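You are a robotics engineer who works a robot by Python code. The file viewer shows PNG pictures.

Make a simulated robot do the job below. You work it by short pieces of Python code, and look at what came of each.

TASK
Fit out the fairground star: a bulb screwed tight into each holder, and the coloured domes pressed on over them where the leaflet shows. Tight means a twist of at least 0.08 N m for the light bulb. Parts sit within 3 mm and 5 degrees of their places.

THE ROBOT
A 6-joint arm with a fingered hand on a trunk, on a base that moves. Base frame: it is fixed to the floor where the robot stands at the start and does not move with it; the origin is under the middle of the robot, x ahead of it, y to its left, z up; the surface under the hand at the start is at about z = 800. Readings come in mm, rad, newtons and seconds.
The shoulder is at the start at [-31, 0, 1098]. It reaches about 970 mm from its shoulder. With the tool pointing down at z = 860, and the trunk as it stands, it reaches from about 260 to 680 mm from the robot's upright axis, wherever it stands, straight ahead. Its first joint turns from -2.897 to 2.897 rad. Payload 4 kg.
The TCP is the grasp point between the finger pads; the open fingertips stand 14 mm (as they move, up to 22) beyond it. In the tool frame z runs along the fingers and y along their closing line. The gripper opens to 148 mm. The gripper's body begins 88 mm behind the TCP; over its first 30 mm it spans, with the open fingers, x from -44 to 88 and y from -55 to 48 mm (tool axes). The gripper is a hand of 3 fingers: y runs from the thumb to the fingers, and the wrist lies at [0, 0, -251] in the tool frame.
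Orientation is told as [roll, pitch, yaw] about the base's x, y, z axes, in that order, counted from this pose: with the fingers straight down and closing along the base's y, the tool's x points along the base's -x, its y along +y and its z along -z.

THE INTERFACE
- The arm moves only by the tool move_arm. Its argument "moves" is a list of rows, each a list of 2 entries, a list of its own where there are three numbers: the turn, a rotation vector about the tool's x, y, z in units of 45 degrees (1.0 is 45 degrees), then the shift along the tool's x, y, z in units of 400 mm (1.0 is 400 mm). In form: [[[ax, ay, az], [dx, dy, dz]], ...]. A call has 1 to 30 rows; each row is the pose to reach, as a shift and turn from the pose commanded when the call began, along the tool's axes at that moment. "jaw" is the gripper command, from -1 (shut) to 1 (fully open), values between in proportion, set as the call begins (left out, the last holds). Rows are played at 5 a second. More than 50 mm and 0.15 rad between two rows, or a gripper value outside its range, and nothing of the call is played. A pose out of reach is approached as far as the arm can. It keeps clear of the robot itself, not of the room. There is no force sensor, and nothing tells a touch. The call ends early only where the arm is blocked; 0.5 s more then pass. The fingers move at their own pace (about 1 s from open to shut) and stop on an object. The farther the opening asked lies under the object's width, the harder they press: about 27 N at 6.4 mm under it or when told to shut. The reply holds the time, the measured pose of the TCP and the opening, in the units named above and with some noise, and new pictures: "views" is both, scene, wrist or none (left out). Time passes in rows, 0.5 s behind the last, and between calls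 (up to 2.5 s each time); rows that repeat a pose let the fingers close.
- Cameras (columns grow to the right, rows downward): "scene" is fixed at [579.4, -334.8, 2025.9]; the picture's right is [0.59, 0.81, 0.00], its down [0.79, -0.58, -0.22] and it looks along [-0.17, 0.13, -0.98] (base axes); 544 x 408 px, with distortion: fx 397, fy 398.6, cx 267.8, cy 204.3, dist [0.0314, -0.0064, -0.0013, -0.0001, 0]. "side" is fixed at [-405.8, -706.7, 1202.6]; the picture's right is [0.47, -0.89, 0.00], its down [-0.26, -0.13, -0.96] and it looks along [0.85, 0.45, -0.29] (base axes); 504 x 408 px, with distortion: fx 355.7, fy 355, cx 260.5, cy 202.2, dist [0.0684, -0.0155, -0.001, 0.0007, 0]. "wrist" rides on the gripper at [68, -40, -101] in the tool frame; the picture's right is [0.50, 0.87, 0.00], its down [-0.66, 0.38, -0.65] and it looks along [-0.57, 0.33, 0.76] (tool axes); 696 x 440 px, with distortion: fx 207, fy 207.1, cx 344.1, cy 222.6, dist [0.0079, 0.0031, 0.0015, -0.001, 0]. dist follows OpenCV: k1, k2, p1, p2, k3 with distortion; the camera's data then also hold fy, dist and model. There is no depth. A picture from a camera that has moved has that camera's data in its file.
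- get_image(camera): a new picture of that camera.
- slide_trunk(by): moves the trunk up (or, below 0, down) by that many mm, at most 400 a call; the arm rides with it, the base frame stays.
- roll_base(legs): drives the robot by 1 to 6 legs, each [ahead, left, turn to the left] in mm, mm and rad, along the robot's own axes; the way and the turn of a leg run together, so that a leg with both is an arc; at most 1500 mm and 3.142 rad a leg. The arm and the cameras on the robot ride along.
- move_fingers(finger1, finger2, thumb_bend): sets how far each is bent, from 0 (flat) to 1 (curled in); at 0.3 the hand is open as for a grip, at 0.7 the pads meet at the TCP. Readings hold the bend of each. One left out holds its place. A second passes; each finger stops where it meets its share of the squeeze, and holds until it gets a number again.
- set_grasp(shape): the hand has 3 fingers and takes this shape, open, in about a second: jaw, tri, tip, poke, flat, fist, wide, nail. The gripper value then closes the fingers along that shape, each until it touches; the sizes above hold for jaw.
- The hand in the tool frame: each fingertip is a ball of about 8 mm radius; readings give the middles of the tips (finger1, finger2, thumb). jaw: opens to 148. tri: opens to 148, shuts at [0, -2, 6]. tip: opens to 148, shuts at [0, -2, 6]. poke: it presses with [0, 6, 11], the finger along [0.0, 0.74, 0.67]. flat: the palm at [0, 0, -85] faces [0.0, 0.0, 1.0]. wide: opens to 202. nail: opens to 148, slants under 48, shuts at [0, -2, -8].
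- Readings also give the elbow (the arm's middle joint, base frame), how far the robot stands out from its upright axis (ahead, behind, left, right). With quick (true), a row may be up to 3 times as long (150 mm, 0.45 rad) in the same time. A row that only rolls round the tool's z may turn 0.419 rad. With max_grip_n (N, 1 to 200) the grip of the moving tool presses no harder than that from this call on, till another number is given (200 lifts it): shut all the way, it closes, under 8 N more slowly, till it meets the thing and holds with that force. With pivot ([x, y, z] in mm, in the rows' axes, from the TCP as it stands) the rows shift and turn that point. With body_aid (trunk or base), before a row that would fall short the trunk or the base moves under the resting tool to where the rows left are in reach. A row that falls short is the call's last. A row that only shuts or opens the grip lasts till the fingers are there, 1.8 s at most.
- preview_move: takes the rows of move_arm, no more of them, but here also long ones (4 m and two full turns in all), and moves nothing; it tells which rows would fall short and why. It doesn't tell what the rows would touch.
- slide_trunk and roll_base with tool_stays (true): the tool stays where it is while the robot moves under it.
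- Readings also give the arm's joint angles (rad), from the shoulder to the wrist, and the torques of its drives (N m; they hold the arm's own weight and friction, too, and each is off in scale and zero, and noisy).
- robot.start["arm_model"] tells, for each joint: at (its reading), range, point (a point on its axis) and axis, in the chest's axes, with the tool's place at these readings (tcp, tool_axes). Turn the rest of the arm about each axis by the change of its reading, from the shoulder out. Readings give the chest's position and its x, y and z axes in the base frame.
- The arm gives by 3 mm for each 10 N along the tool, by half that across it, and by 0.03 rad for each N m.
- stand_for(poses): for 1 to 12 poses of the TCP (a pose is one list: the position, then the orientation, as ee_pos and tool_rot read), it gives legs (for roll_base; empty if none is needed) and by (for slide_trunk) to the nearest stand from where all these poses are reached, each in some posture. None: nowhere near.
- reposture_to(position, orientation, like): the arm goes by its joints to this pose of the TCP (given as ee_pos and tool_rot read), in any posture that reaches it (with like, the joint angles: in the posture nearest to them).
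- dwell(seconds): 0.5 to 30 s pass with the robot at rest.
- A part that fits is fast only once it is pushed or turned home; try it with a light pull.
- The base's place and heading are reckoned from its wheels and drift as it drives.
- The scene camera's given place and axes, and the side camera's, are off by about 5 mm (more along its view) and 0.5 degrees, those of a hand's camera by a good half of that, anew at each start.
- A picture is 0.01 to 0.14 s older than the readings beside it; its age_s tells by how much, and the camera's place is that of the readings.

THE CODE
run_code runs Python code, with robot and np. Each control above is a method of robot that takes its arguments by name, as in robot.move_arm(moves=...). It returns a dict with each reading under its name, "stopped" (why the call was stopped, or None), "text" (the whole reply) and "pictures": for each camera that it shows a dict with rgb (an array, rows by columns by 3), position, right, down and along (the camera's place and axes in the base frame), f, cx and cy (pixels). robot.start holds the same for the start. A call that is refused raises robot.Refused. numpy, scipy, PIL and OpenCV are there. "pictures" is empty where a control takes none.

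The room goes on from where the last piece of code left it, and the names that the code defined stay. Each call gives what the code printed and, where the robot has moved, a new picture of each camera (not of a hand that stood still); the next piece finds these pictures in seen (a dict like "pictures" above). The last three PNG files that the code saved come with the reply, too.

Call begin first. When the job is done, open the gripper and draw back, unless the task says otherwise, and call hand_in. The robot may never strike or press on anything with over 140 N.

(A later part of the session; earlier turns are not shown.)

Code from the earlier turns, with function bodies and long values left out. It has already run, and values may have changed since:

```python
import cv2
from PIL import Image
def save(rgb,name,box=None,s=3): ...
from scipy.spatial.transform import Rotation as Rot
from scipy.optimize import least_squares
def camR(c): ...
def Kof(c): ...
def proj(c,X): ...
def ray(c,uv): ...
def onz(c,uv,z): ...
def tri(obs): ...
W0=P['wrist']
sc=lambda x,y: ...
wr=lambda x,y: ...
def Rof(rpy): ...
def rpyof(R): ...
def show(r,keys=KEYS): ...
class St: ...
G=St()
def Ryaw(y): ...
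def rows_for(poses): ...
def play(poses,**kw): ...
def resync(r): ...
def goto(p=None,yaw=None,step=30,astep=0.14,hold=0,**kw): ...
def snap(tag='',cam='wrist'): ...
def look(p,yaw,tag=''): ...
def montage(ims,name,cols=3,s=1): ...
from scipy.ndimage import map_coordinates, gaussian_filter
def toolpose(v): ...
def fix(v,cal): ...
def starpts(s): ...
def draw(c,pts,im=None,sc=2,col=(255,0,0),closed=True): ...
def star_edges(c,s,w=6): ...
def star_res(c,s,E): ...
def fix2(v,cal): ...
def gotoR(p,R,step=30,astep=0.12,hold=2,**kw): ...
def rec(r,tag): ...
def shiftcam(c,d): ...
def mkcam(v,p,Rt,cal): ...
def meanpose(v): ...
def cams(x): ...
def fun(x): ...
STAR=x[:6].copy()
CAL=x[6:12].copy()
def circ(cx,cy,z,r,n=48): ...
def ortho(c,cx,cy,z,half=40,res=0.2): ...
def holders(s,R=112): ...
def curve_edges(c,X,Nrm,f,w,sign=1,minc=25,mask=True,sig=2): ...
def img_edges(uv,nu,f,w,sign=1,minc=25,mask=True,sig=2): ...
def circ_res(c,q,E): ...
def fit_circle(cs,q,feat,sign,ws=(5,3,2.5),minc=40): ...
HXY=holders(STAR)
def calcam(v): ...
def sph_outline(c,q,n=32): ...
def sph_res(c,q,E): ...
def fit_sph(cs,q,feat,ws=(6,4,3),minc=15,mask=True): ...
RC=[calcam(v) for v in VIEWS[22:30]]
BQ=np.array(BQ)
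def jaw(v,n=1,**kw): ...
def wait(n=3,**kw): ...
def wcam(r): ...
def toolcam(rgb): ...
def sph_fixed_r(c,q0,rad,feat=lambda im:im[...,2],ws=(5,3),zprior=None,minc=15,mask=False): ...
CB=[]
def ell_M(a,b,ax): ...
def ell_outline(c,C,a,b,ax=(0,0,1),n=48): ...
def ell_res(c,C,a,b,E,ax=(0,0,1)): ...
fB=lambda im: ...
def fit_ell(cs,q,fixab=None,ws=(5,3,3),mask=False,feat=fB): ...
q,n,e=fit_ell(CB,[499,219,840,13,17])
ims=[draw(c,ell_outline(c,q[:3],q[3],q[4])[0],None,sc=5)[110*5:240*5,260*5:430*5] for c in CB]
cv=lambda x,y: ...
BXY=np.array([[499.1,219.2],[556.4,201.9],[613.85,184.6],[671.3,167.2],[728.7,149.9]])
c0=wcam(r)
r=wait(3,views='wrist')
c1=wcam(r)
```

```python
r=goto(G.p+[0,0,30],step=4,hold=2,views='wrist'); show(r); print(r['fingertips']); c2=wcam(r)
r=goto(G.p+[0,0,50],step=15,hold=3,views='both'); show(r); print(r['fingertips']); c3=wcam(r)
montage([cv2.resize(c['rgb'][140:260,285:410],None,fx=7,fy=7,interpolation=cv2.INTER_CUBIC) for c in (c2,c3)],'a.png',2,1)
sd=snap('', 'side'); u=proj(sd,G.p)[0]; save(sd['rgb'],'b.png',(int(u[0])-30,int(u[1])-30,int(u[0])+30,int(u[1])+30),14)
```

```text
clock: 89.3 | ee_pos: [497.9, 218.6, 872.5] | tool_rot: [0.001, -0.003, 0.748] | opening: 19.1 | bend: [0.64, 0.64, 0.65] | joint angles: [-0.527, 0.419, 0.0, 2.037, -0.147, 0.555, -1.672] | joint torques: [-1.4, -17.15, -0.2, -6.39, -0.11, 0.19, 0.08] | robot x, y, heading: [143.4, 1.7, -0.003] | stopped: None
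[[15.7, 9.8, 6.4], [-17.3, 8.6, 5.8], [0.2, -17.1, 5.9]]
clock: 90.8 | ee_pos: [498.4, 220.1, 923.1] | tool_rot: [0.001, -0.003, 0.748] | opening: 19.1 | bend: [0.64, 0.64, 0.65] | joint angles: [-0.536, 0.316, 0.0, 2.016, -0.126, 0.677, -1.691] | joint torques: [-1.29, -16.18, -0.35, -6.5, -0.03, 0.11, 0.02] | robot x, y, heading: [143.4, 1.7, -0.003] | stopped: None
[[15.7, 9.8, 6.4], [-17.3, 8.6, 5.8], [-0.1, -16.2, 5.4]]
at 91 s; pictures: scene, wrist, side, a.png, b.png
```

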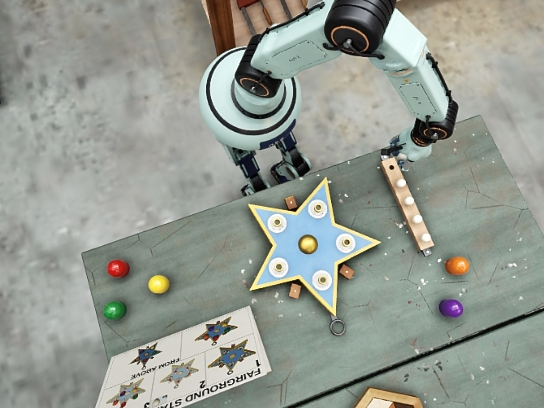

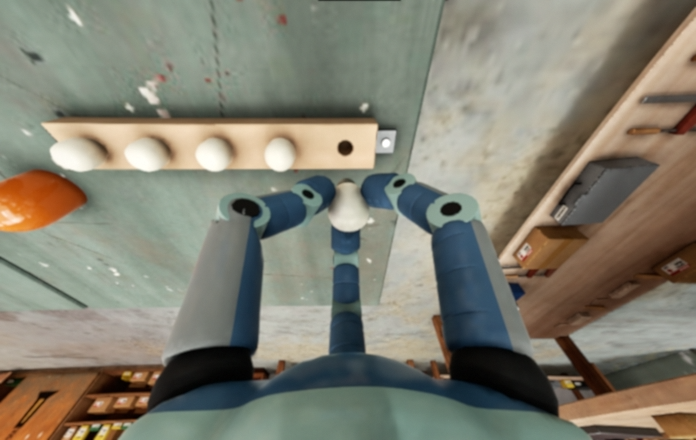

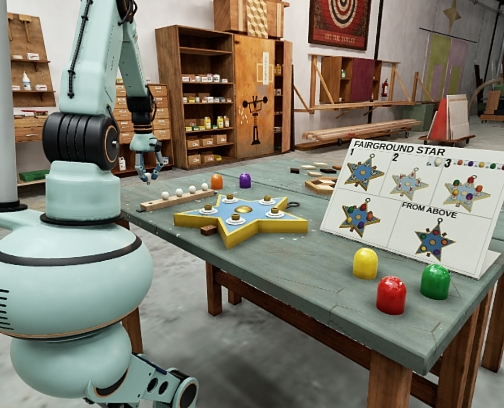

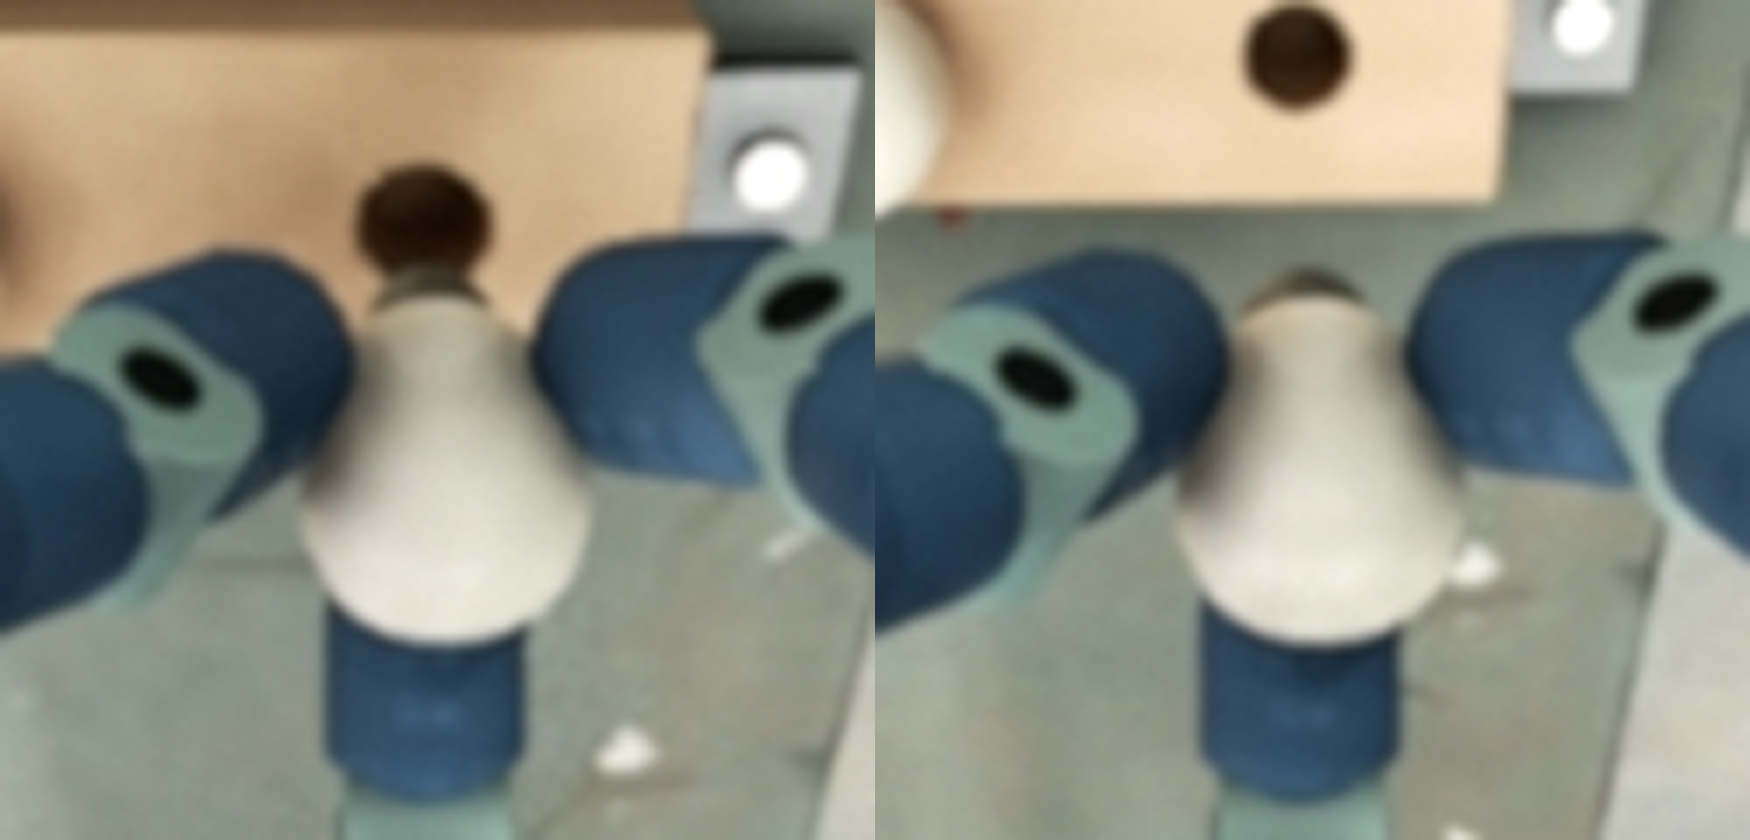

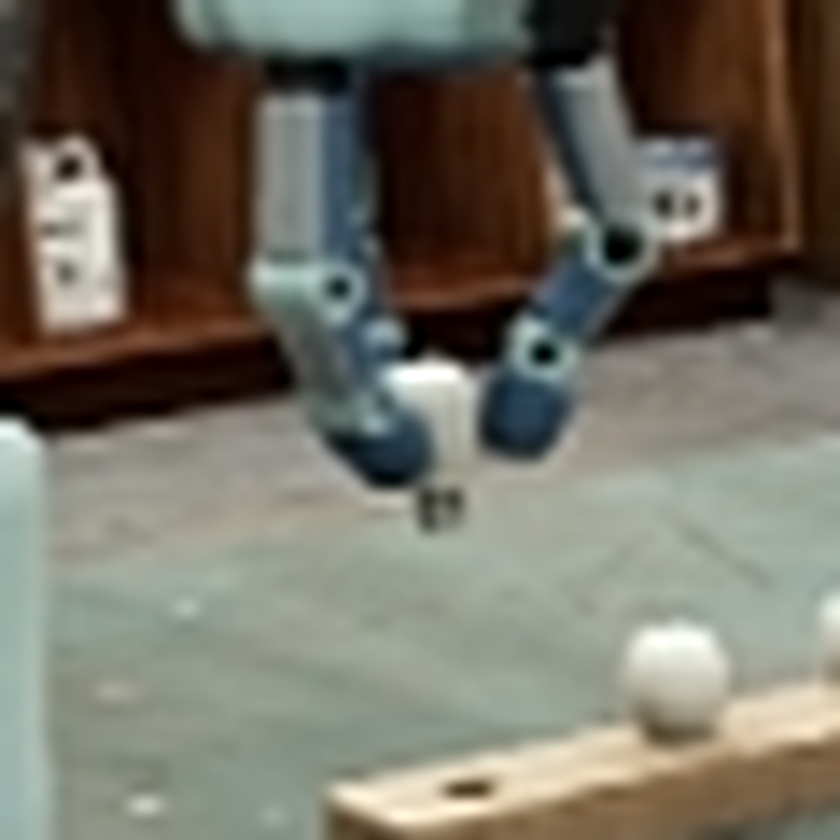

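```python
def arc_edges(c,X,N,f,w,sel,sign=-1,minc=15):
    uv=proj(c,X); T=np.roll(uv,-1,0)-np.roll(uv,1,0); T/=np.linalg.norm(T,axis=1)[:,None]; nu=np.c_[T[:,1],-T[:,0]]
    nu*=np.sign(((uv-uv.mean(0))*nu).sum(1))[:,None]
    k=sel(nu)
    return img_edges(uv[k],nu[k],f,w,sign,minc,False)
def top_fit(c,q0,rad=None,zfix=None):
    q=np.array(q0,float); f=c['rgb'].astype(float)[...,0]
    for w in (5,3,2.5):
        E=arc_edges(c,*sph_outline(c,q,72),f,w,lambda nu:nu[:,1]>0.05)
        o=least_squares(lambda q:np.r_[sph_res(c,q,E),[] if rad is None else [(q[3]-rad)*30],[] if zfix is None else [(q[2]-zfix)*30]],q,loss='soft_l1',f_scale=0.2); q=o.x
    return q,E,np.median(np.abs(o.fun))
# top-sphere fit for bulb in rack, from 4 views + c0
def top_multi(cs,q0):
    q=np.array(q0,float)
    for w in (5,3,2.5):
        EE=[(c,arc_edges(c,*sph_outline(c,q,72),c['rgb'].astype(float)[...,2],w,lambda nu:nu[:,1]>0.05)) for c in cs]
        o=least_squares(lambda q:np.concatenate([sph_res(c,q,E) for c,E in EE]),q,loss='soft_l1',f_scale=0.2); q=o.x
    return q,np.median(np.abs(o.fun))
print('rack',top_multi(CB+[c0],[499,219,841,13]))
t0=toolcam(c0['rgb']); t3=toolcam(c3['rgb'])
for z in (-2,0,2):
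    print(z,'before',top_fit(t0,[0,0,z,13],zfix=z)[::2],'held',top_fit(t3,[0,0,z,13],zfix=z)[::2])
uvb=(285+(1308-875)/7-0.43,140+267/7-0.43)
for z in (26,28,30,32,34): print(z,onz(t3,uvb,z))
im=None
q=top_fit(t3,[0,0,0,13],zfix=0)[0]
im=draw(t3,sph_outline(t3,q)[0],im,sc=10)
im=draw(t3,circ(0,0,30,6),im,sc=10,col=(0,255,0)); im=draw(t3,circ(0,0,18,7),im,sc=10,col=(0,255,255))
for ft in r['fingertips']: im=draw(t3,sph_outline(t3,np.r_[ft,8])[0],im,sc=10,col=(255,255,0))
save(im,'a.png',(3000,1600,3950,2550),1)
```

```text
rack (array([499.11, 219.06, 843.01,  12.71]), np.float64(0.4345406869584778))
-2 before (array([ 1.73, -2.33, -2.  , 12.76]), np.float64(0.10773180676472016)) held (array([ 0.92,  0.69, -2.  , 12.53]), np.float64(0.13593490545245857))
0 before (array([ 0.43, -1.57, -0.  , 13.02]), np.float64(0.10987559464842356)) held (array([-0.37,  1.53, -0.  , 12.79]), np.float64(0.12831254621633548))
2 before (array([-0.87, -0.8 ,  2.  , 13.27]), np.float64(0.11134853670419709)) held (array([-1.69,  2.35,  2.  , 13.04]), np.float64(0.13701215545337497))
26 [[ 6.89 -3.54 26.  ]]
28 [[ 5.96 -2.96 28.  ]]
30 [[ 5.03 -2.38 30.  ]]
32 [[ 4.1 -1.8 32. ]]
34 [[ 3.17 -1.21 34.  ]]
at 91 s; pictures: a.png
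```

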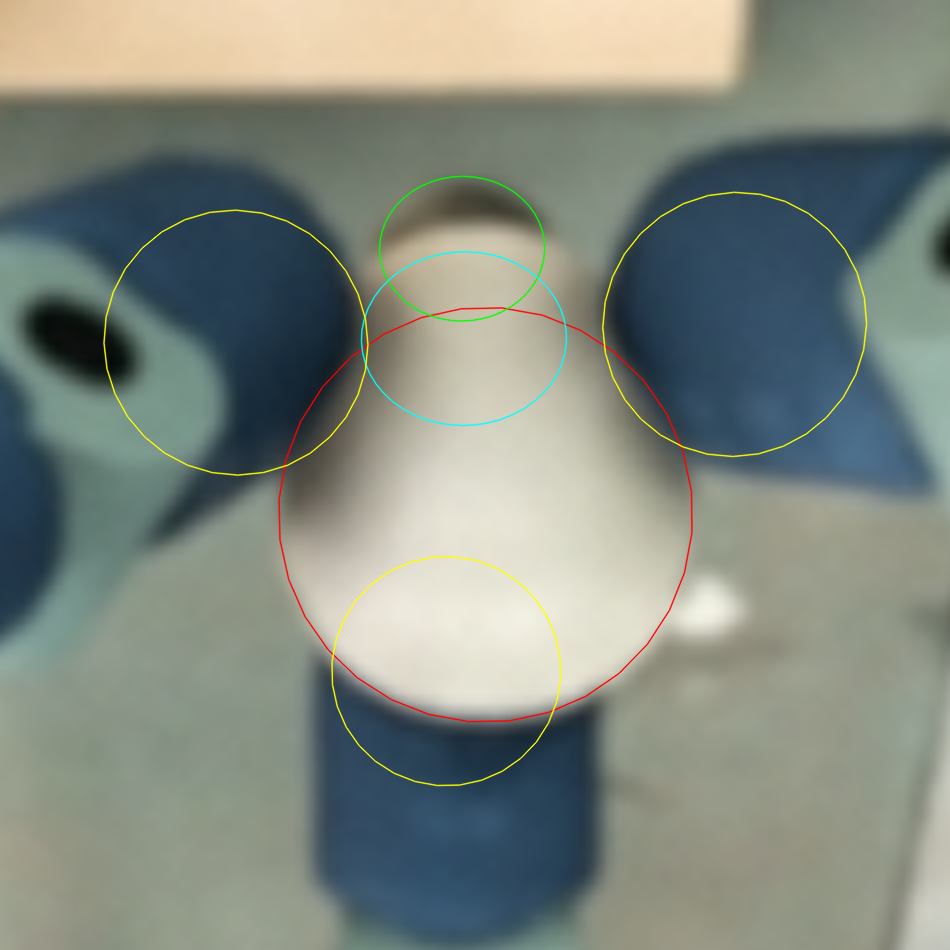

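```python
def star_edges2(c,s,w=4):
    im=c['rgb'].astype(float); f=im[...,0]-im[...,2]; V=starpts(s); out=[]
    for k in range(10):
        a,b=V[k],V[(k+1)%10]
        t=np.linspace(0.06,0.94,24)[:,None]; X=a+(b-a)*t
        X=X[((X-c['position'])@camR(c)[2])>30]
        if len(X)==0: continue
        uv=proj(c,X); d=(b-a)/np.linalg.norm(b-a); n=np.array([d[1],-d[0],0])
        tu=proj(c,X+d)-uv; tu/=np.linalg.norm(tu,axis=1)[:,None]; nu=np.c_[tu[:,1],-tu[:,0]]
        nu*=np.sign(((proj(c,X+n)-uv)*nu).sum(1))[:,None]
        for u,m in zip(uv,nu):
            if not(8<u[0]<688 and 8<u[1]<432): continue
            ss=np.arange(-w,w+.01,0.25); q=u+ss[:,None]*m
            if q.min()<0 or q[:,0].max()>695 or q[:,1].max()>439: continue
            pr=map_coordinates(f,[q[:,1],q[:,0]],order=1)
            g=np.gradient(gaussian_filter(pr,2)); i=g.argmax()
            if i<2 or i>len(ss)-3: continue
            dd=0.5*(g[i-1]-g[i+1])/(g[i-1]-2*g[i]+g[i+1]); e=u+m*(ss[i]+dd*0.25)
            pa=np.clip(np.round(e-m*2.5).astype(int),0,[695,439]); pb=np.clip(np.round(e+m*2.2).astype(int),0,[695,439])
            A=im[pa[1],pa[0]];B=im[pb[1],pb[0]]
            if A[2]<150 or A[2]-A[0]<30 or B[0]<170 or B[0]-B[2]<45 or B[1]<140: continue
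            out.append((k,*e))
    return np.array(out).reshape(-1,3)
def locate(r,ws=(7,4,3),ps=1.0,rs=0.002,d0=None):
    """true tool pose in the star's frame, from the wrist picture"""
    v=r['pictures']['wrist']; v['ee']=np.array(r['ee_pos']); v['rot']=np.array(r['tool_rot']); p,Rt=meanpose(v)
    p=OFF[0]@p+OFF[1]; Rt=OFF[0]@Rt
    mk=lambda d: mkcam(v,p+d[:3],Rot.from_rotvec(d[3:]).as_matrix()@Rt,CAL)
    d=np.zeros(6) if d0 is None else d0
    for w in ws:
        E=star_edges2(mk(d),STAR,w)
        o=least_squares(lambda d:np.r_[star_res(mk(d),STAR,E)/0.15,d[:3]/ps,d[3:]/rs],d,loss='soft_l1',x_scale=[1,1,1,.01,.01,.01]); d=o.x
    c=mk(d); c['n']=len(E); c['err']=np.median(np.abs(star_res(c,STAR,E))); c['d']=d; c['sd']=np.sqrt(np.diag(np.linalg.inv(o.jac.T@o.jac)))[:3]
    return c
OFF=[np.eye(3),np.zeros(3)]
def yaw0(h,j7=-2.8):
    b=G.last['robot x, y, heading']; return -j7-1.6+np.arctan2(h[1]-b[1],h[0]-b[0]+30)
h=HXY[2]; ys=yaw0(h); print(ys)
goto([500,219,945],0.75)
r=goto([*h,945],ys)
r=goto([*h,903],ys,step=15,hold=4,views='wrist'); show(r); c=locate(r); print(c['tp'],c['d'],c['n'],c['err'],c['sd'],h)
def zoom(c,name='a.png',circles=(),box=(290,140,400,250),sc=9):
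    im=cv2.resize(c['rgb'],None,fx=sc,fy=sc,interpolation=cv2.INTER_CUBIC)
    for q in circles: im=draw(c,circ(*q),im,sc=sc)
    im=im[box[1]*sc:box[3]*sc,box[0]*sc:box[2]*sc]
    if name: Image.fromarray(im).save(name)
    return im
_=zoom(c,'a.png',[(*h,864,7.5)])
```

```text
1.034342484989522
clock: 95.4 | ee_pos: [465.5, -57.9, 904.6] | tool_rot: [-0.002, 0.006, 1.031] | opening: 19.4 | bend: [0.65, 0.64, 0.65] | joint angles: [0.162, 0.18, 0.0, 2.306, 0.042, 0.504, -2.803] | joint torques: [0.14, -13.37, -0.33, -5.52, -0.09, 0.1, 0.07] | robot x, y, heading: [143.4, 1.7, -0.003] | stopped: None
[466.07 -57.74 904.45] [ 0.65 -0.46 -0.32  0.    0.    0.  ] 79 0.028219925612063962 [0.07 0.07 0.12] [466.77 -57.38]
at 95 s; pictures: scene, wrist, side, a.png
```

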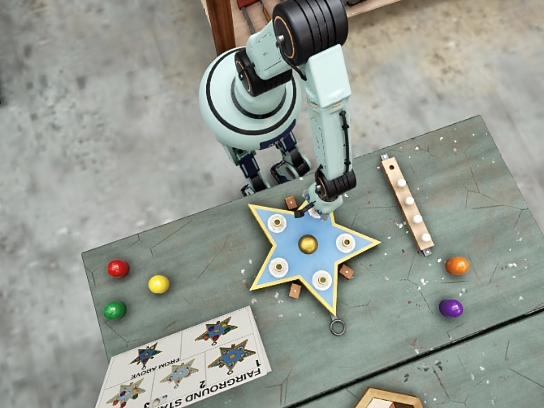

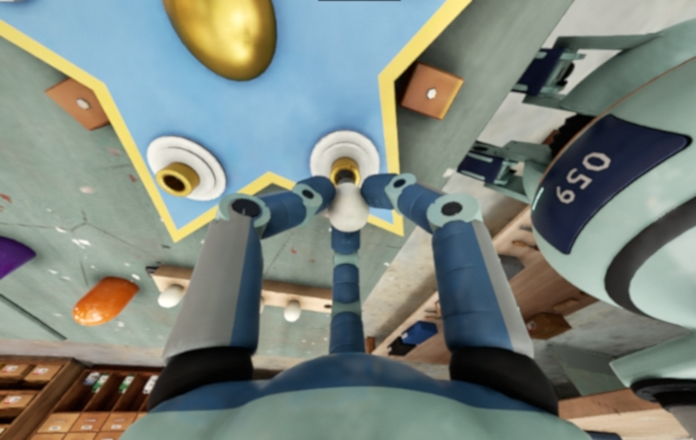

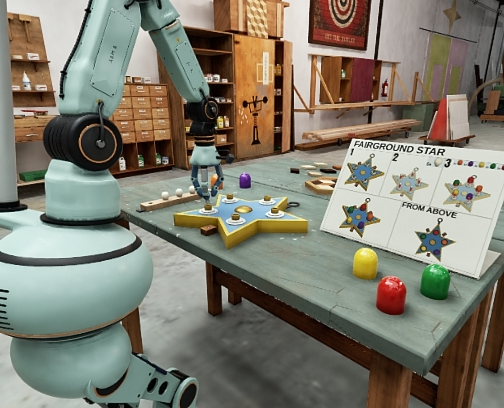

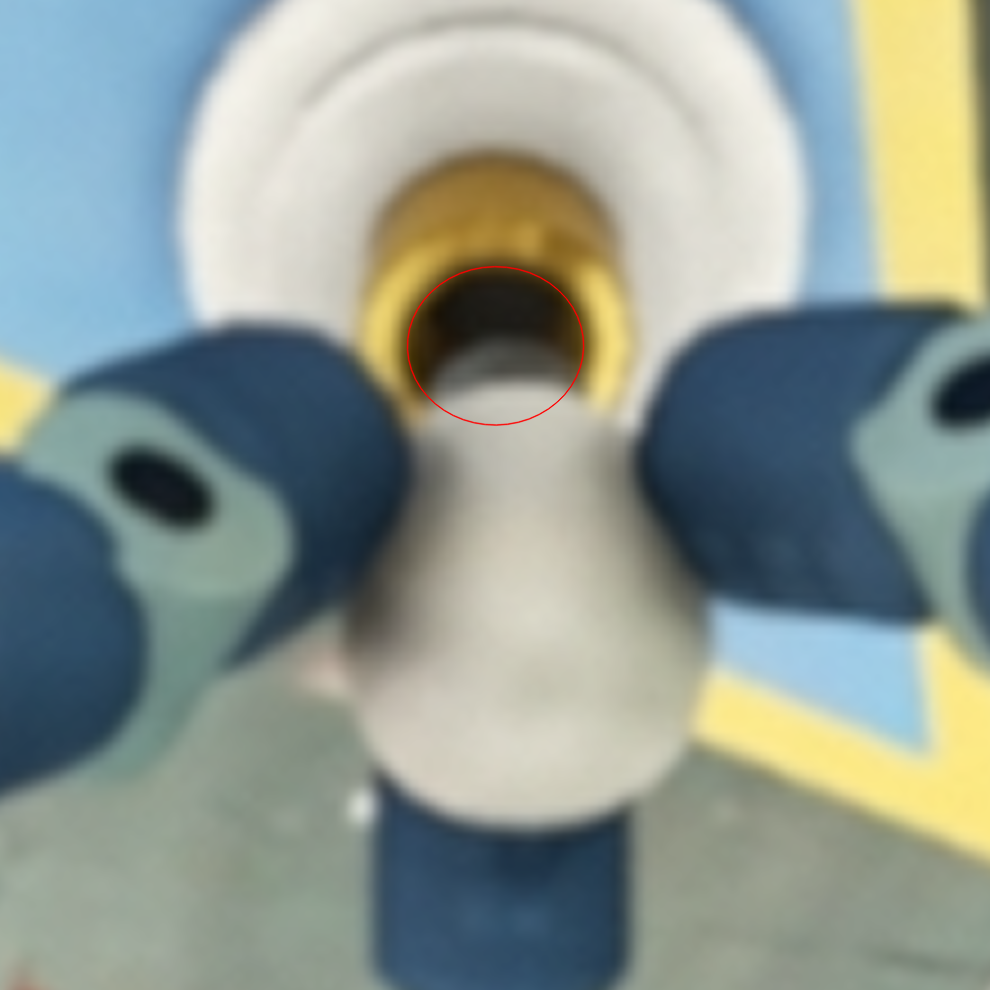

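```python
def tq(n=4):
    T=[robot.dwell(seconds=0.5)['joint torques'] for _ in range(n)]; return np.mean(T,0)
def stat(r,c=None):
    s=f"t{r['clock']:.0f} cmd {G.p.round(1)} yaw {G.yaw:.2f} ee {r['ee_pos']} op {r['opening']} tq {r['joint torques']}"
    if c is not None: s+=f" vis {c['tp'].round(1)} n{c['n']}"
    print(s)
def align(h,off,z,tol=0.3,it=4):
    for i in range(it):
        r=wait(2,views='wrist'); c=locate(r); b=c['tp']+c['tR']@off
        e=np.r_[h-b[:2],z-c['tp'][2]]; print(' align err',e.round(2),'tilt',(c['tR'][:2,2]*1000).round(0))
        if np.linalg.norm(e[:2])<tol and abs(e[2])<1: break
        goto(G.p+e*[0.9,0.9,0.8],hold=1)
    return r,c
OB=np.array([-0.2,0.7,31])
r,c=align(h,OB,899)
ims=[zoom(c,None,[(*h,864,7.5)],sc=5)]
for i in range(5):
    r=goto(G.p-[0,0,2],hold=2,views='wrist'); c=locate(r); stat(r,c); print('    base',(c['tp']+c['tR']@OB)[:2]-h)
    ims.append(zoom(c,None,[(*h,864,7.5)],sc=5))
    if c['tp'][2]-G.p[2]>3: break
montage(ims,'a.png',3,1)
```

```text
align err [ 1.21  0.01 -5.54] tilt [-2. -6.]
 align err [-0.15 -0.13 -0.4 ] tilt [-2. -5.]
t98 cmd [467.9 -57.4 896.6] yaw 1.03 ee [466.3, -56.7, 898.4] op 19.4 tq [0.0, -13.52, -0.43, -5.6, -0.07, 0.07, 0.03] vis [467.4 -57.6 897.3] n75
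    base [0.05 0.18]
t98 cmd [467.9 -57.4 894.6] yaw 1.03 ee [468.0, -57.5, 895.7] op 19.4 tq [-0.08, -13.97, -0.6, -5.75, -0.05, 0.13, 0.04] vis [467.4 -57.6 895.2] n72
    base [0.05 0.17]
t99 cmd [467.9 -57.4 892.6] yaw 1.03 ee [467.8, -57.7, 893.5] op 18.1 tq [-0.95, -14.43, -0.3, -4.67, 0.04, 0.66, 0.06] vis [467.6 -58.1 892.7] n73
    base [ 0.28 -0.37]
t100 cmd [467.9 -57.4 890.6] yaw 1.03 ee [467.8, -57.8, 893.0] op 18.3 tq [-0.82, -12.04, -0.34, -3.83, 0.18, 0.66, 0.0] vis [467.5 -58.1 892.2] n73
    base [ 0.23 -0.39]
t101 cmd [467.9 -57.4 888.6] yaw 1.03 ee [467.3, -57.3, 892.2] op 18.4 tq [-0.82, -10.26, -0.41, -2.97, 0.13, 0.74, 0.06] vis [467.5 -58.1 891.6] n72
    base [ 0.27 -0.46]
at 101 s; pictures: scene, wrist, side, a.png
```

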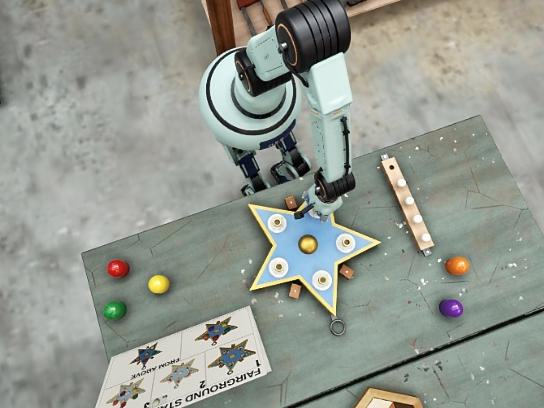

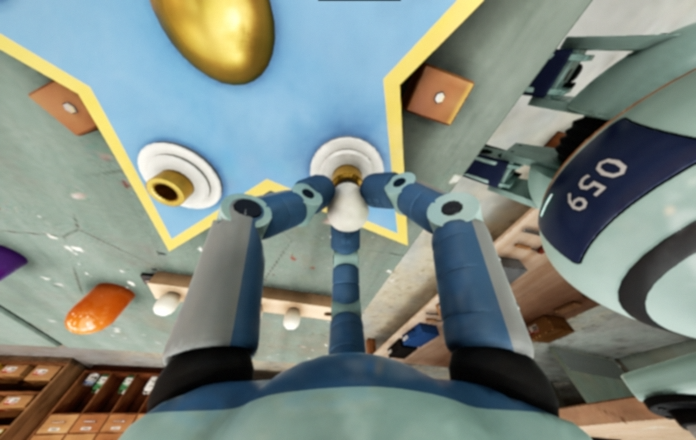

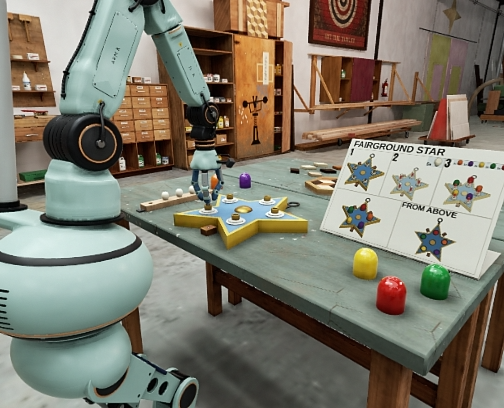

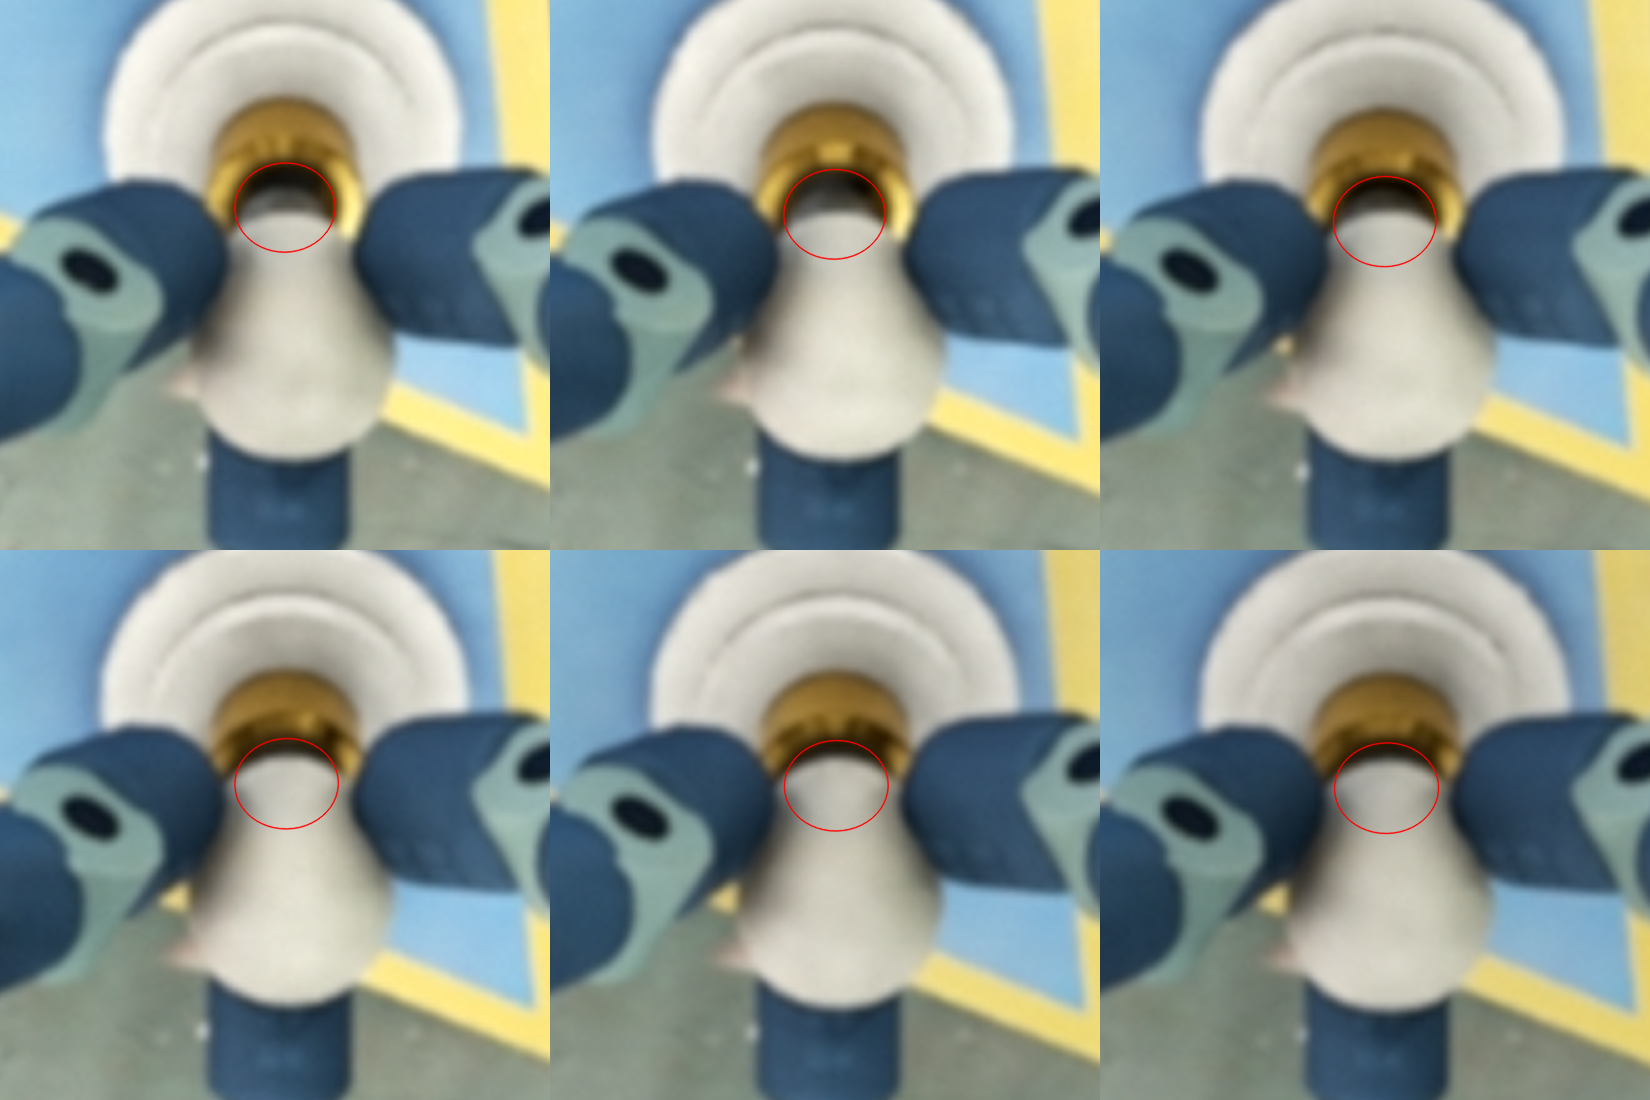

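```python
def Rz2(a): return np.array([[np.cos(a),-np.sin(a)],[np.sin(a),np.cos(a)]])
def turn(dyaw,piv,dz=0,astep=0.2,hold=0,**kw):
    n=max(1,int(np.ceil(abs(dyaw)/astep))); p0=G.p.copy(); y0=G.yaw
    L=[]
    for k in range(1,n+1):
        a=dyaw*k/n; L.append((np.r_[piv+Rz2(a)@(p0[:2]-piv),p0[2]+dz*k/n],Ryaw(y0+a)))
    L+= [L[-1]]*hold
    r=play(L,**kw)
    if not r['stopped']: G.yaw=y0+dyaw
    return r
piv=h+np.array([0.5,0.2])
r=goto([*(piv+[0.9,-0.9]),890.8],hold=1,views='wrist'); c=locate(r); stat(r,c)
ims=[]
for i in range(6):
    r=turn(-0.5,piv,dz=-0.1,astep=0.14,views='wrist'); c=locate(r); stat(r,c); ims.append(zoom(c,None,[(*h,864,7.5)],sc=5))
    if r['stopped'] or r['joint torques'][6]>0.25: break
montage(ims,'a.png',3,1)
```

```text
t101 cmd [468.2 -58.1 890.8] yaw 1.03 ee [467.5, -57.5, 892.5] op 18.7 tq [-0.35, -11.35, -0.37, -4.5, 0.13, 0.28, 0.03] vis [467.7 -58.3 892. ] n73
t103 cmd [467.6 -58.4 890.7] yaw 0.53 ee [466.4, -58.6, 891.4] op 19.8 tq [-0.76, -11.02, -0.4, -3.46, 0.02, 0.52, 0.1] vis [467.  -58.8 891.2] n50
t104 cmd [467.  -58.4 890.6] yaw 0.03 ee [464.9, -58.6, 892.3] op 19.5 tq [-0.06, -12.01, -0.23, -4.57, 0.08, 0.38, 0.08] vis [465.9 -58.8 891.7] n113
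t105 cmd [466.4 -58.1 890.5] yaw -0.47 ee [464.9, -58.3, 892.2] op 19.5 tq [-0.31, -11.9, -0.45, -4.22, 0.15, 0.29, 0.02] vis [465.3 -58.4 891.2] n145
t106 cmd [466.1 -57.6 890.4] yaw -0.97 ee [465.1, -57.2, 891.2] op 18.9 tq [-1.16, -12.22, -0.4, -5.43, 0.28, 0.11, 0.04] vis [465.2 -57.5 891. ] n126
t107 cmd [466.  -57.  890.3] yaw -1.47 ee [463.9, -57.0, 892.0] op 18.8 tq [-0.92, -11.7, -0.39, -5.37, 0.21, 0.14, 0.04] vis [464.9 -56.8 890.7] n141
t108 cmd [466.3 -56.4 890.2] yaw -1.97 ee [463.7, -56.5, 891.8] op 19.0 tq [0.1, -12.38, -0.46, -4.74, -0.02, 0.06, 0.02] vis [464.9 -56.2 890.5] n127
at 108 s; pictures: scene, wrist, side, a.png
```

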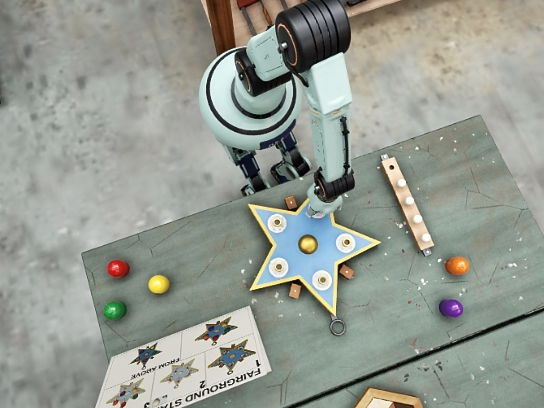

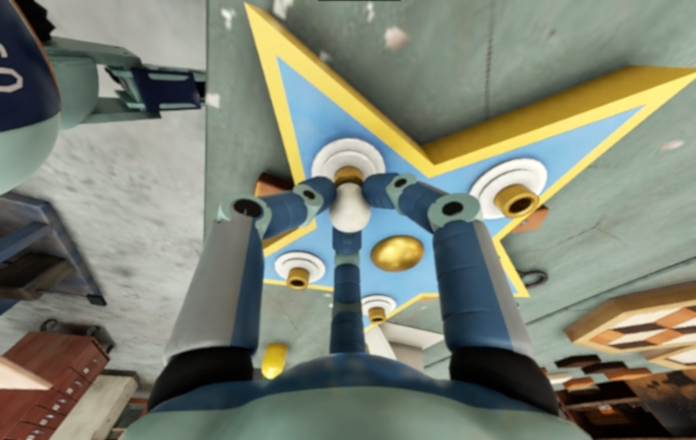

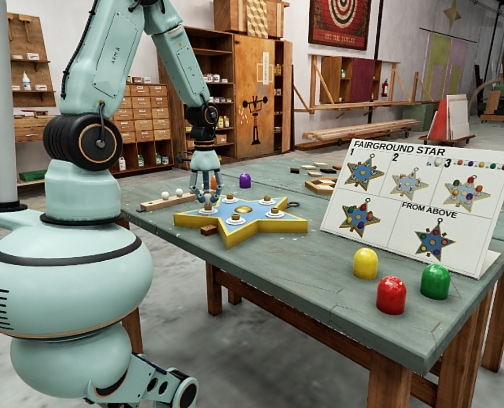

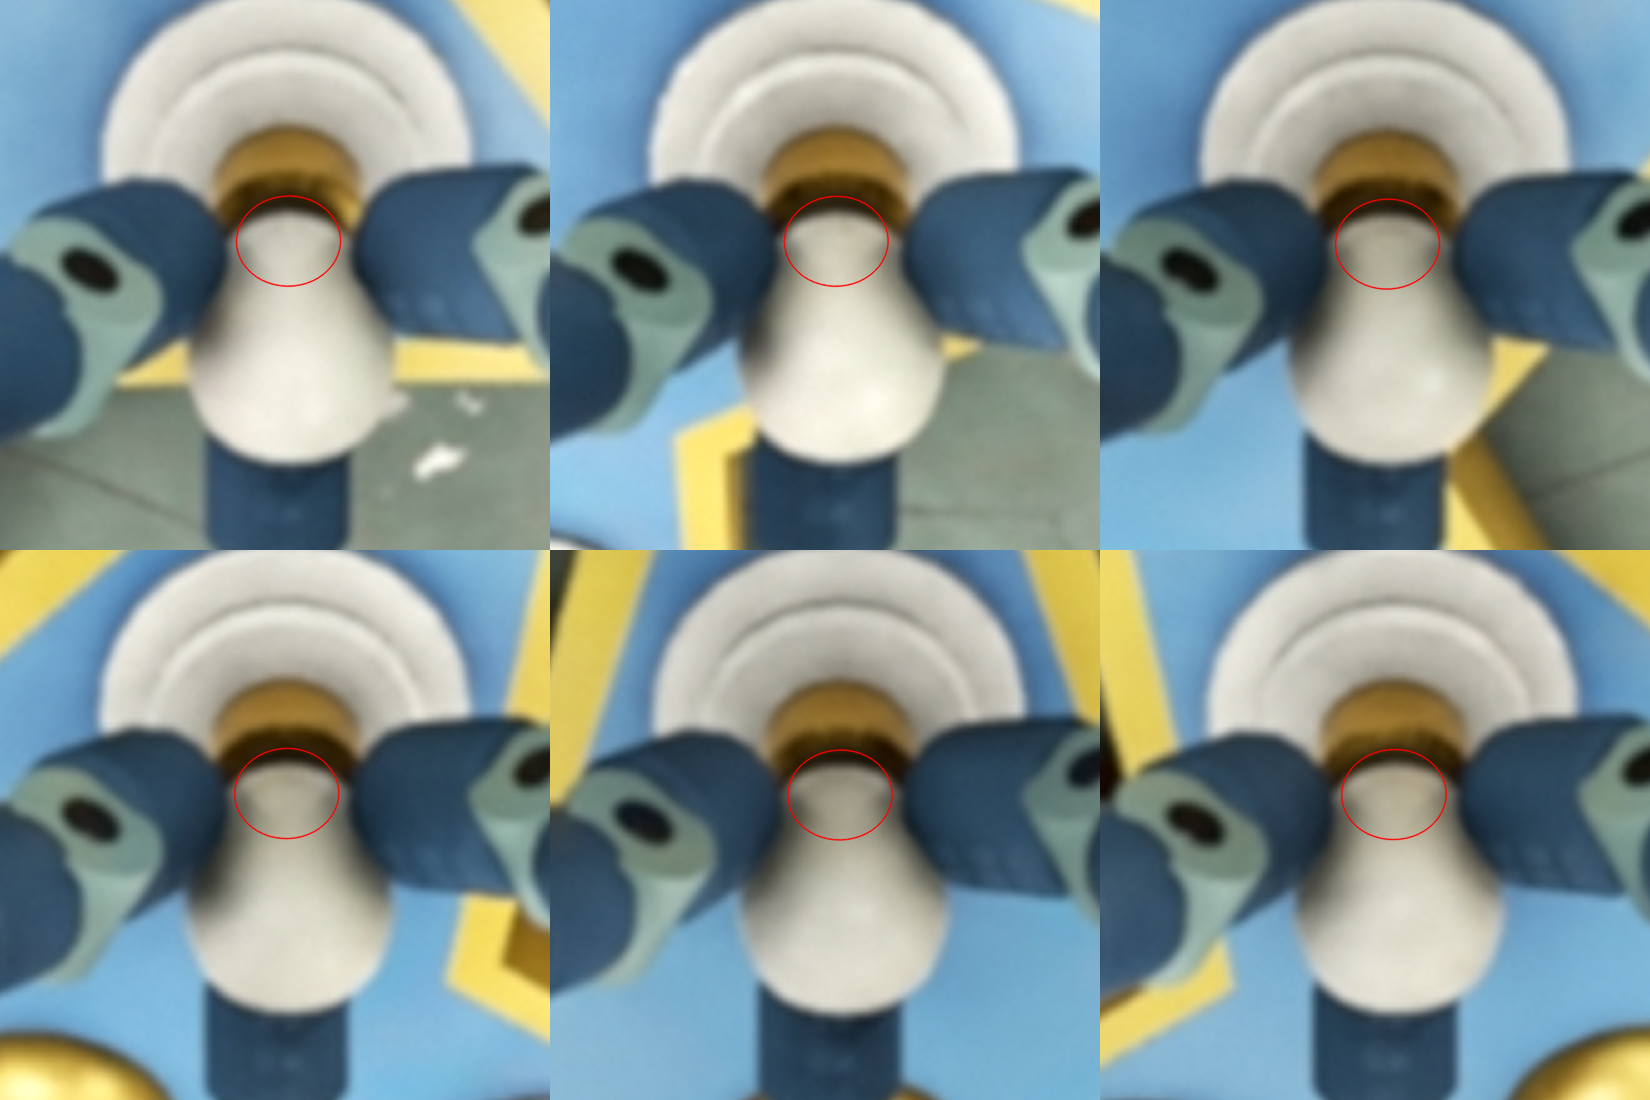

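```python
ims=[]
for i in range(5):
    r=turn(-0.53,piv,dz=-0.3,astep=0.14,views='wrist'); c=locate(r); stat(r,c); ims.append(zoom(c,None,[(*h,864,7.5)],sc=5))
    if r['stopped'] or r['joint torques'][6]>0.25: break
print(r['joint angles'], tq())
montage(ims,'a.png',3,1)
```

```text
t110 cmd [466.8 -56.  889.9] yaw -2.50 ee [465.7, -53.3, 890.3] op 19.0 tq [0.29, -12.47, -0.47, -6.31, 0.02, -0.4, 0.07] vis [466.1 -55.6 890.1] n139
t111 cmd [467.4 -55.9 889.6] yaw -3.03 ee [466.5, -55.4, 890.1] op 19.3 tq [-0.78, -13.65, -0.35, -6.08, 0.06, -0.71, 0.0] vis [467.6 -54.9 889.8] n112
t112 cmd [468.1 -56.2 889.3] yaw -3.56 ee [467.1, -54.1, 890.7] op 19.3 tq [0.26, -13.21, -0.41, -5.37, -0.08, -0.05, 0.07] vis [468.3 -55.3 889.9] n46
t113 cmd [468.5 -56.7 889. ] yaw -4.09 ee [468.2, -56.7, 890.2] op 19.7 tq [0.41, -12.14, -0.52, -3.25, -0.36, 0.81, 0.11] vis [468.6 -56.6 889.4] n77
t114 cmd [468.5 -57.4 888.7] yaw -4.62 ee [468.5, -57.0, 890.1] op 19.5 tq [-0.47, -12.27, -0.24, -4.0, -0.05, 0.66, 0.05] vis [468.6 -57.4 889.2] n85
[0.164, 0.22, 0.0, 2.309, 0.058, 0.456, 2.831] [ -0.3  -12.49  -0.31  -3.81   0.01   0.83   0.07]
at 116 s; pictures: scene, wrist, side, a.png
```

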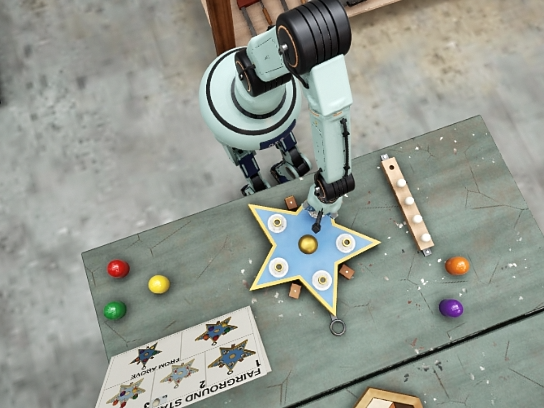

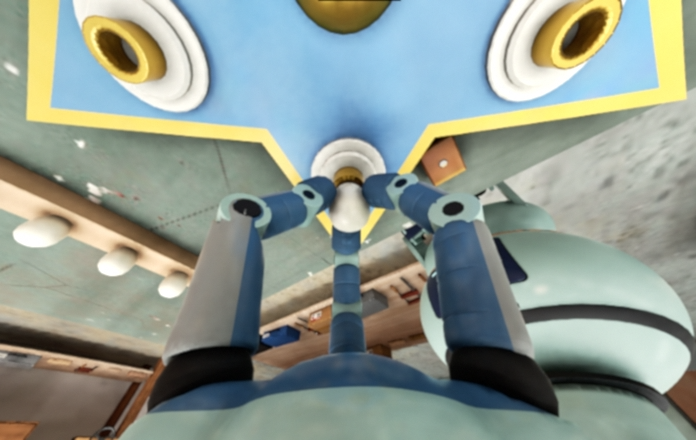

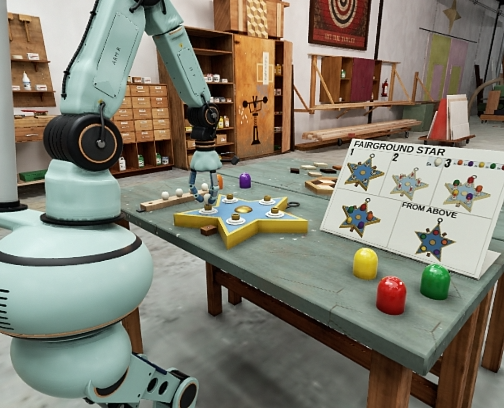

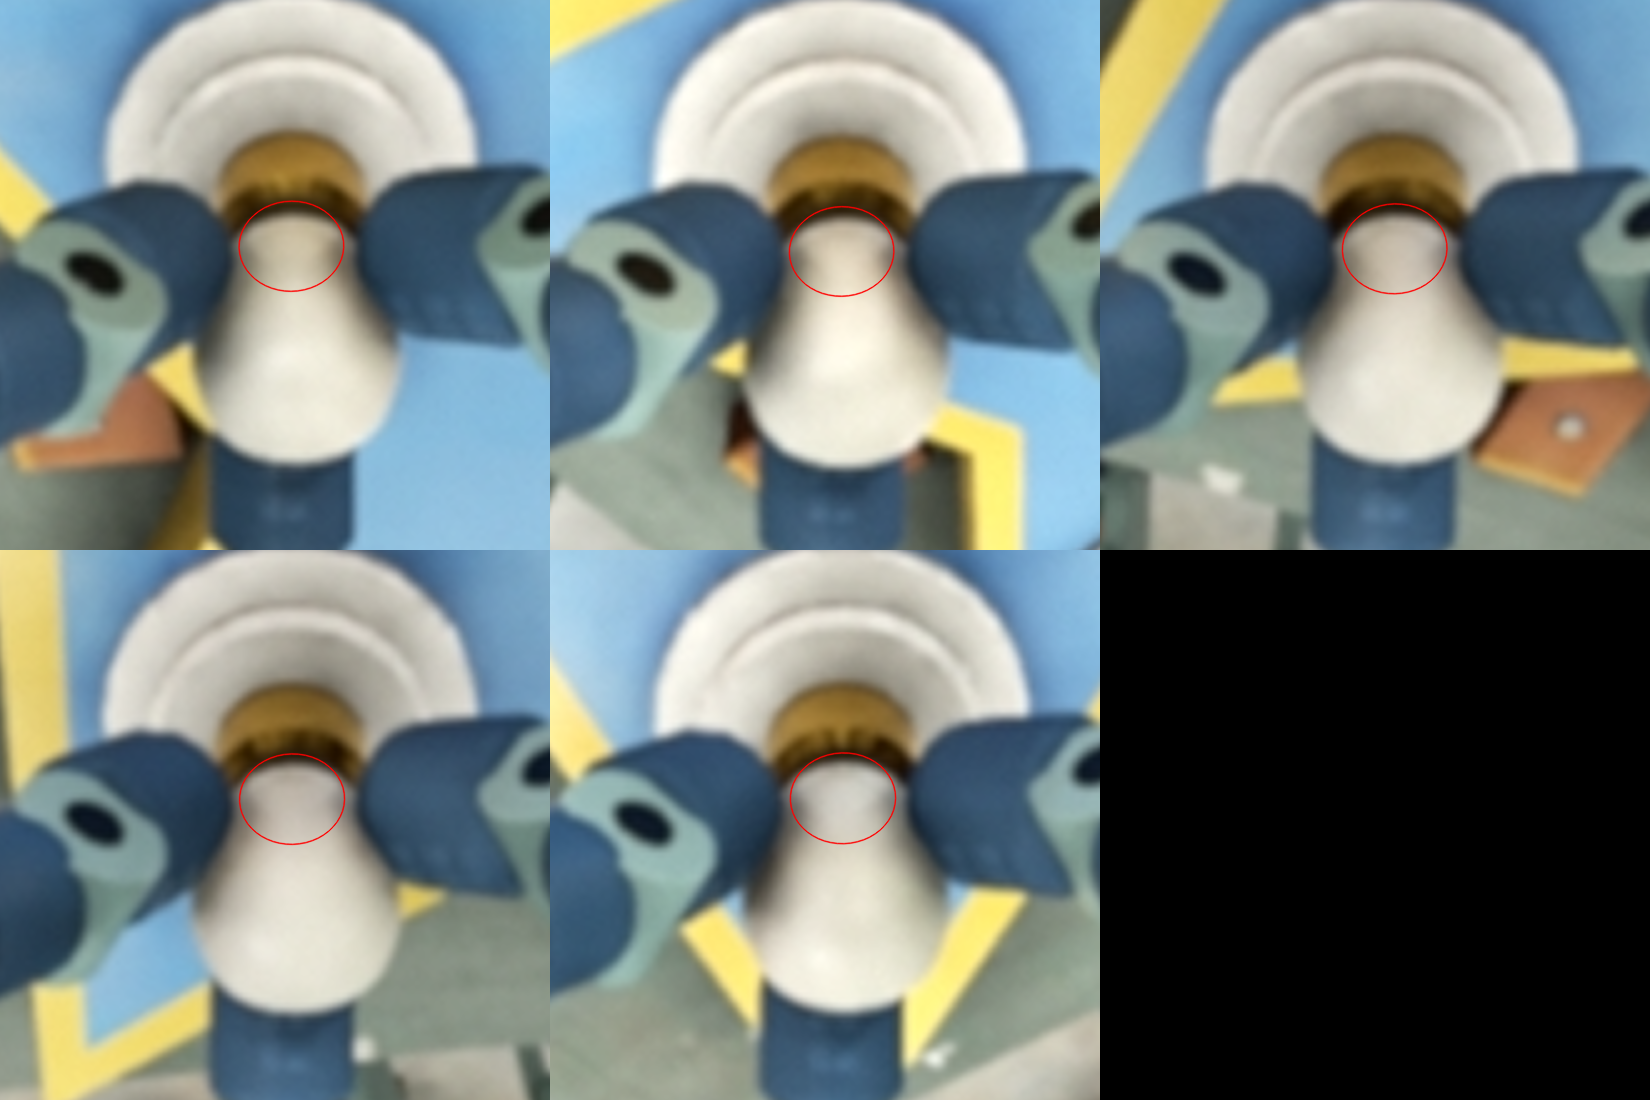

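```python
def bulb_z(c,h,z0,rad=12.9):
    z=z0; f=c['rgb'].astype(float)
    f=f[...,0]
    for w in (5,3,2.5):
        E=arc_edges(c,*sph_outline(c,np.r_[h,z,rad],72),f,w,lambda nu:nu[:,1]>0.3,minc=10)
        if len(E)<6: return np.nan
        o=least_squares(lambda q:sph_res(c,np.r_[h,q[0],rad],E),[z],loss='soft_l1',f_scale=0.2); z=o.x[0]
    return z
goto(G.p+[0,0,0.7])
r=jaw(-0.3,2,views='wrist'); c=locate(r); stat(r,c); cs=[c]
goto([*piv,G.p[2]])
for y in (-3.0,-1.5,-0.2,ys):
    r=goto(None,y,astep=0.4,hold=1,views='wrist'); c=locate(r); stat(r,c); cs.append(c)
print([round(bulb_z(c,h,889),2) for c in cs]); print(top_multi(cs,[*h,889,13]))
montage([zoom(c,None,[(*h,864,7.5)],sc=5) for c in cs],'a.png',3,1)
sd=snap('', 'side'); u=proj(sd,[*h,880])[0]; save(sd['rgb'],'b.png',(int(u[0])-30,int(u[1])-25,int(u[0])+30,int(u[1])+20),14)
```

```text
t118 cmd [468.5 -57.4 889.4] yaw -4.62 ee [467.1, -58.3, 890.5] op 53.2 tq [0.06, -13.73, -0.23, -5.53, -0.04, 0.08, 0.05] vis [467.2 -57.7 889.2] n89
t120 cmd [467.3 -57.2 889.4] yaw -3.00 ee [466.8, -57.2, 888.8] op 53.2 tq [-0.32, -14.05, -0.22, -5.38, -0.05, 0.08, 0.09] vis [466.9 -57.  889.1] n111
t121 cmd [467.3 -57.2 889.4] yaw -1.50 ee [467.3, -57.5, 888.9] op 53.2 tq [0.03, -13.18, -0.5, -5.44, -0.06, 0.1, 0.1] vis [467.  -57.1 889.2] n121
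t122 cmd [467.3 -57.2 889.4] yaw -0.20 ee [466.6, -57.1, 888.8] op 53.2 tq [0.1, -12.97, -0.2, -5.65, -0.07, 0.14, 0.1] vis [466.2 -57.  889.3] n91
t124 cmd [467.3 -57.2 889.4] yaw 1.03 ee [467.0, -56.9, 888.7] op 53.2 tq [-0.51, -13.07, -0.38, -5.64, -0.15, 0.17, 0.06] vis [466.8 -57.1 889.2] n57
[np.float64(889.42), np.float64(889.6), np.float64(889.56), np.float64(889.67), np.float64(889.55)]
(array([466.71, -57.43, 889.4 ,  13.07]), np.float64(0.14228631139614745))
at 124 s; pictures: scene, wrist, side, a.png, b.png
```

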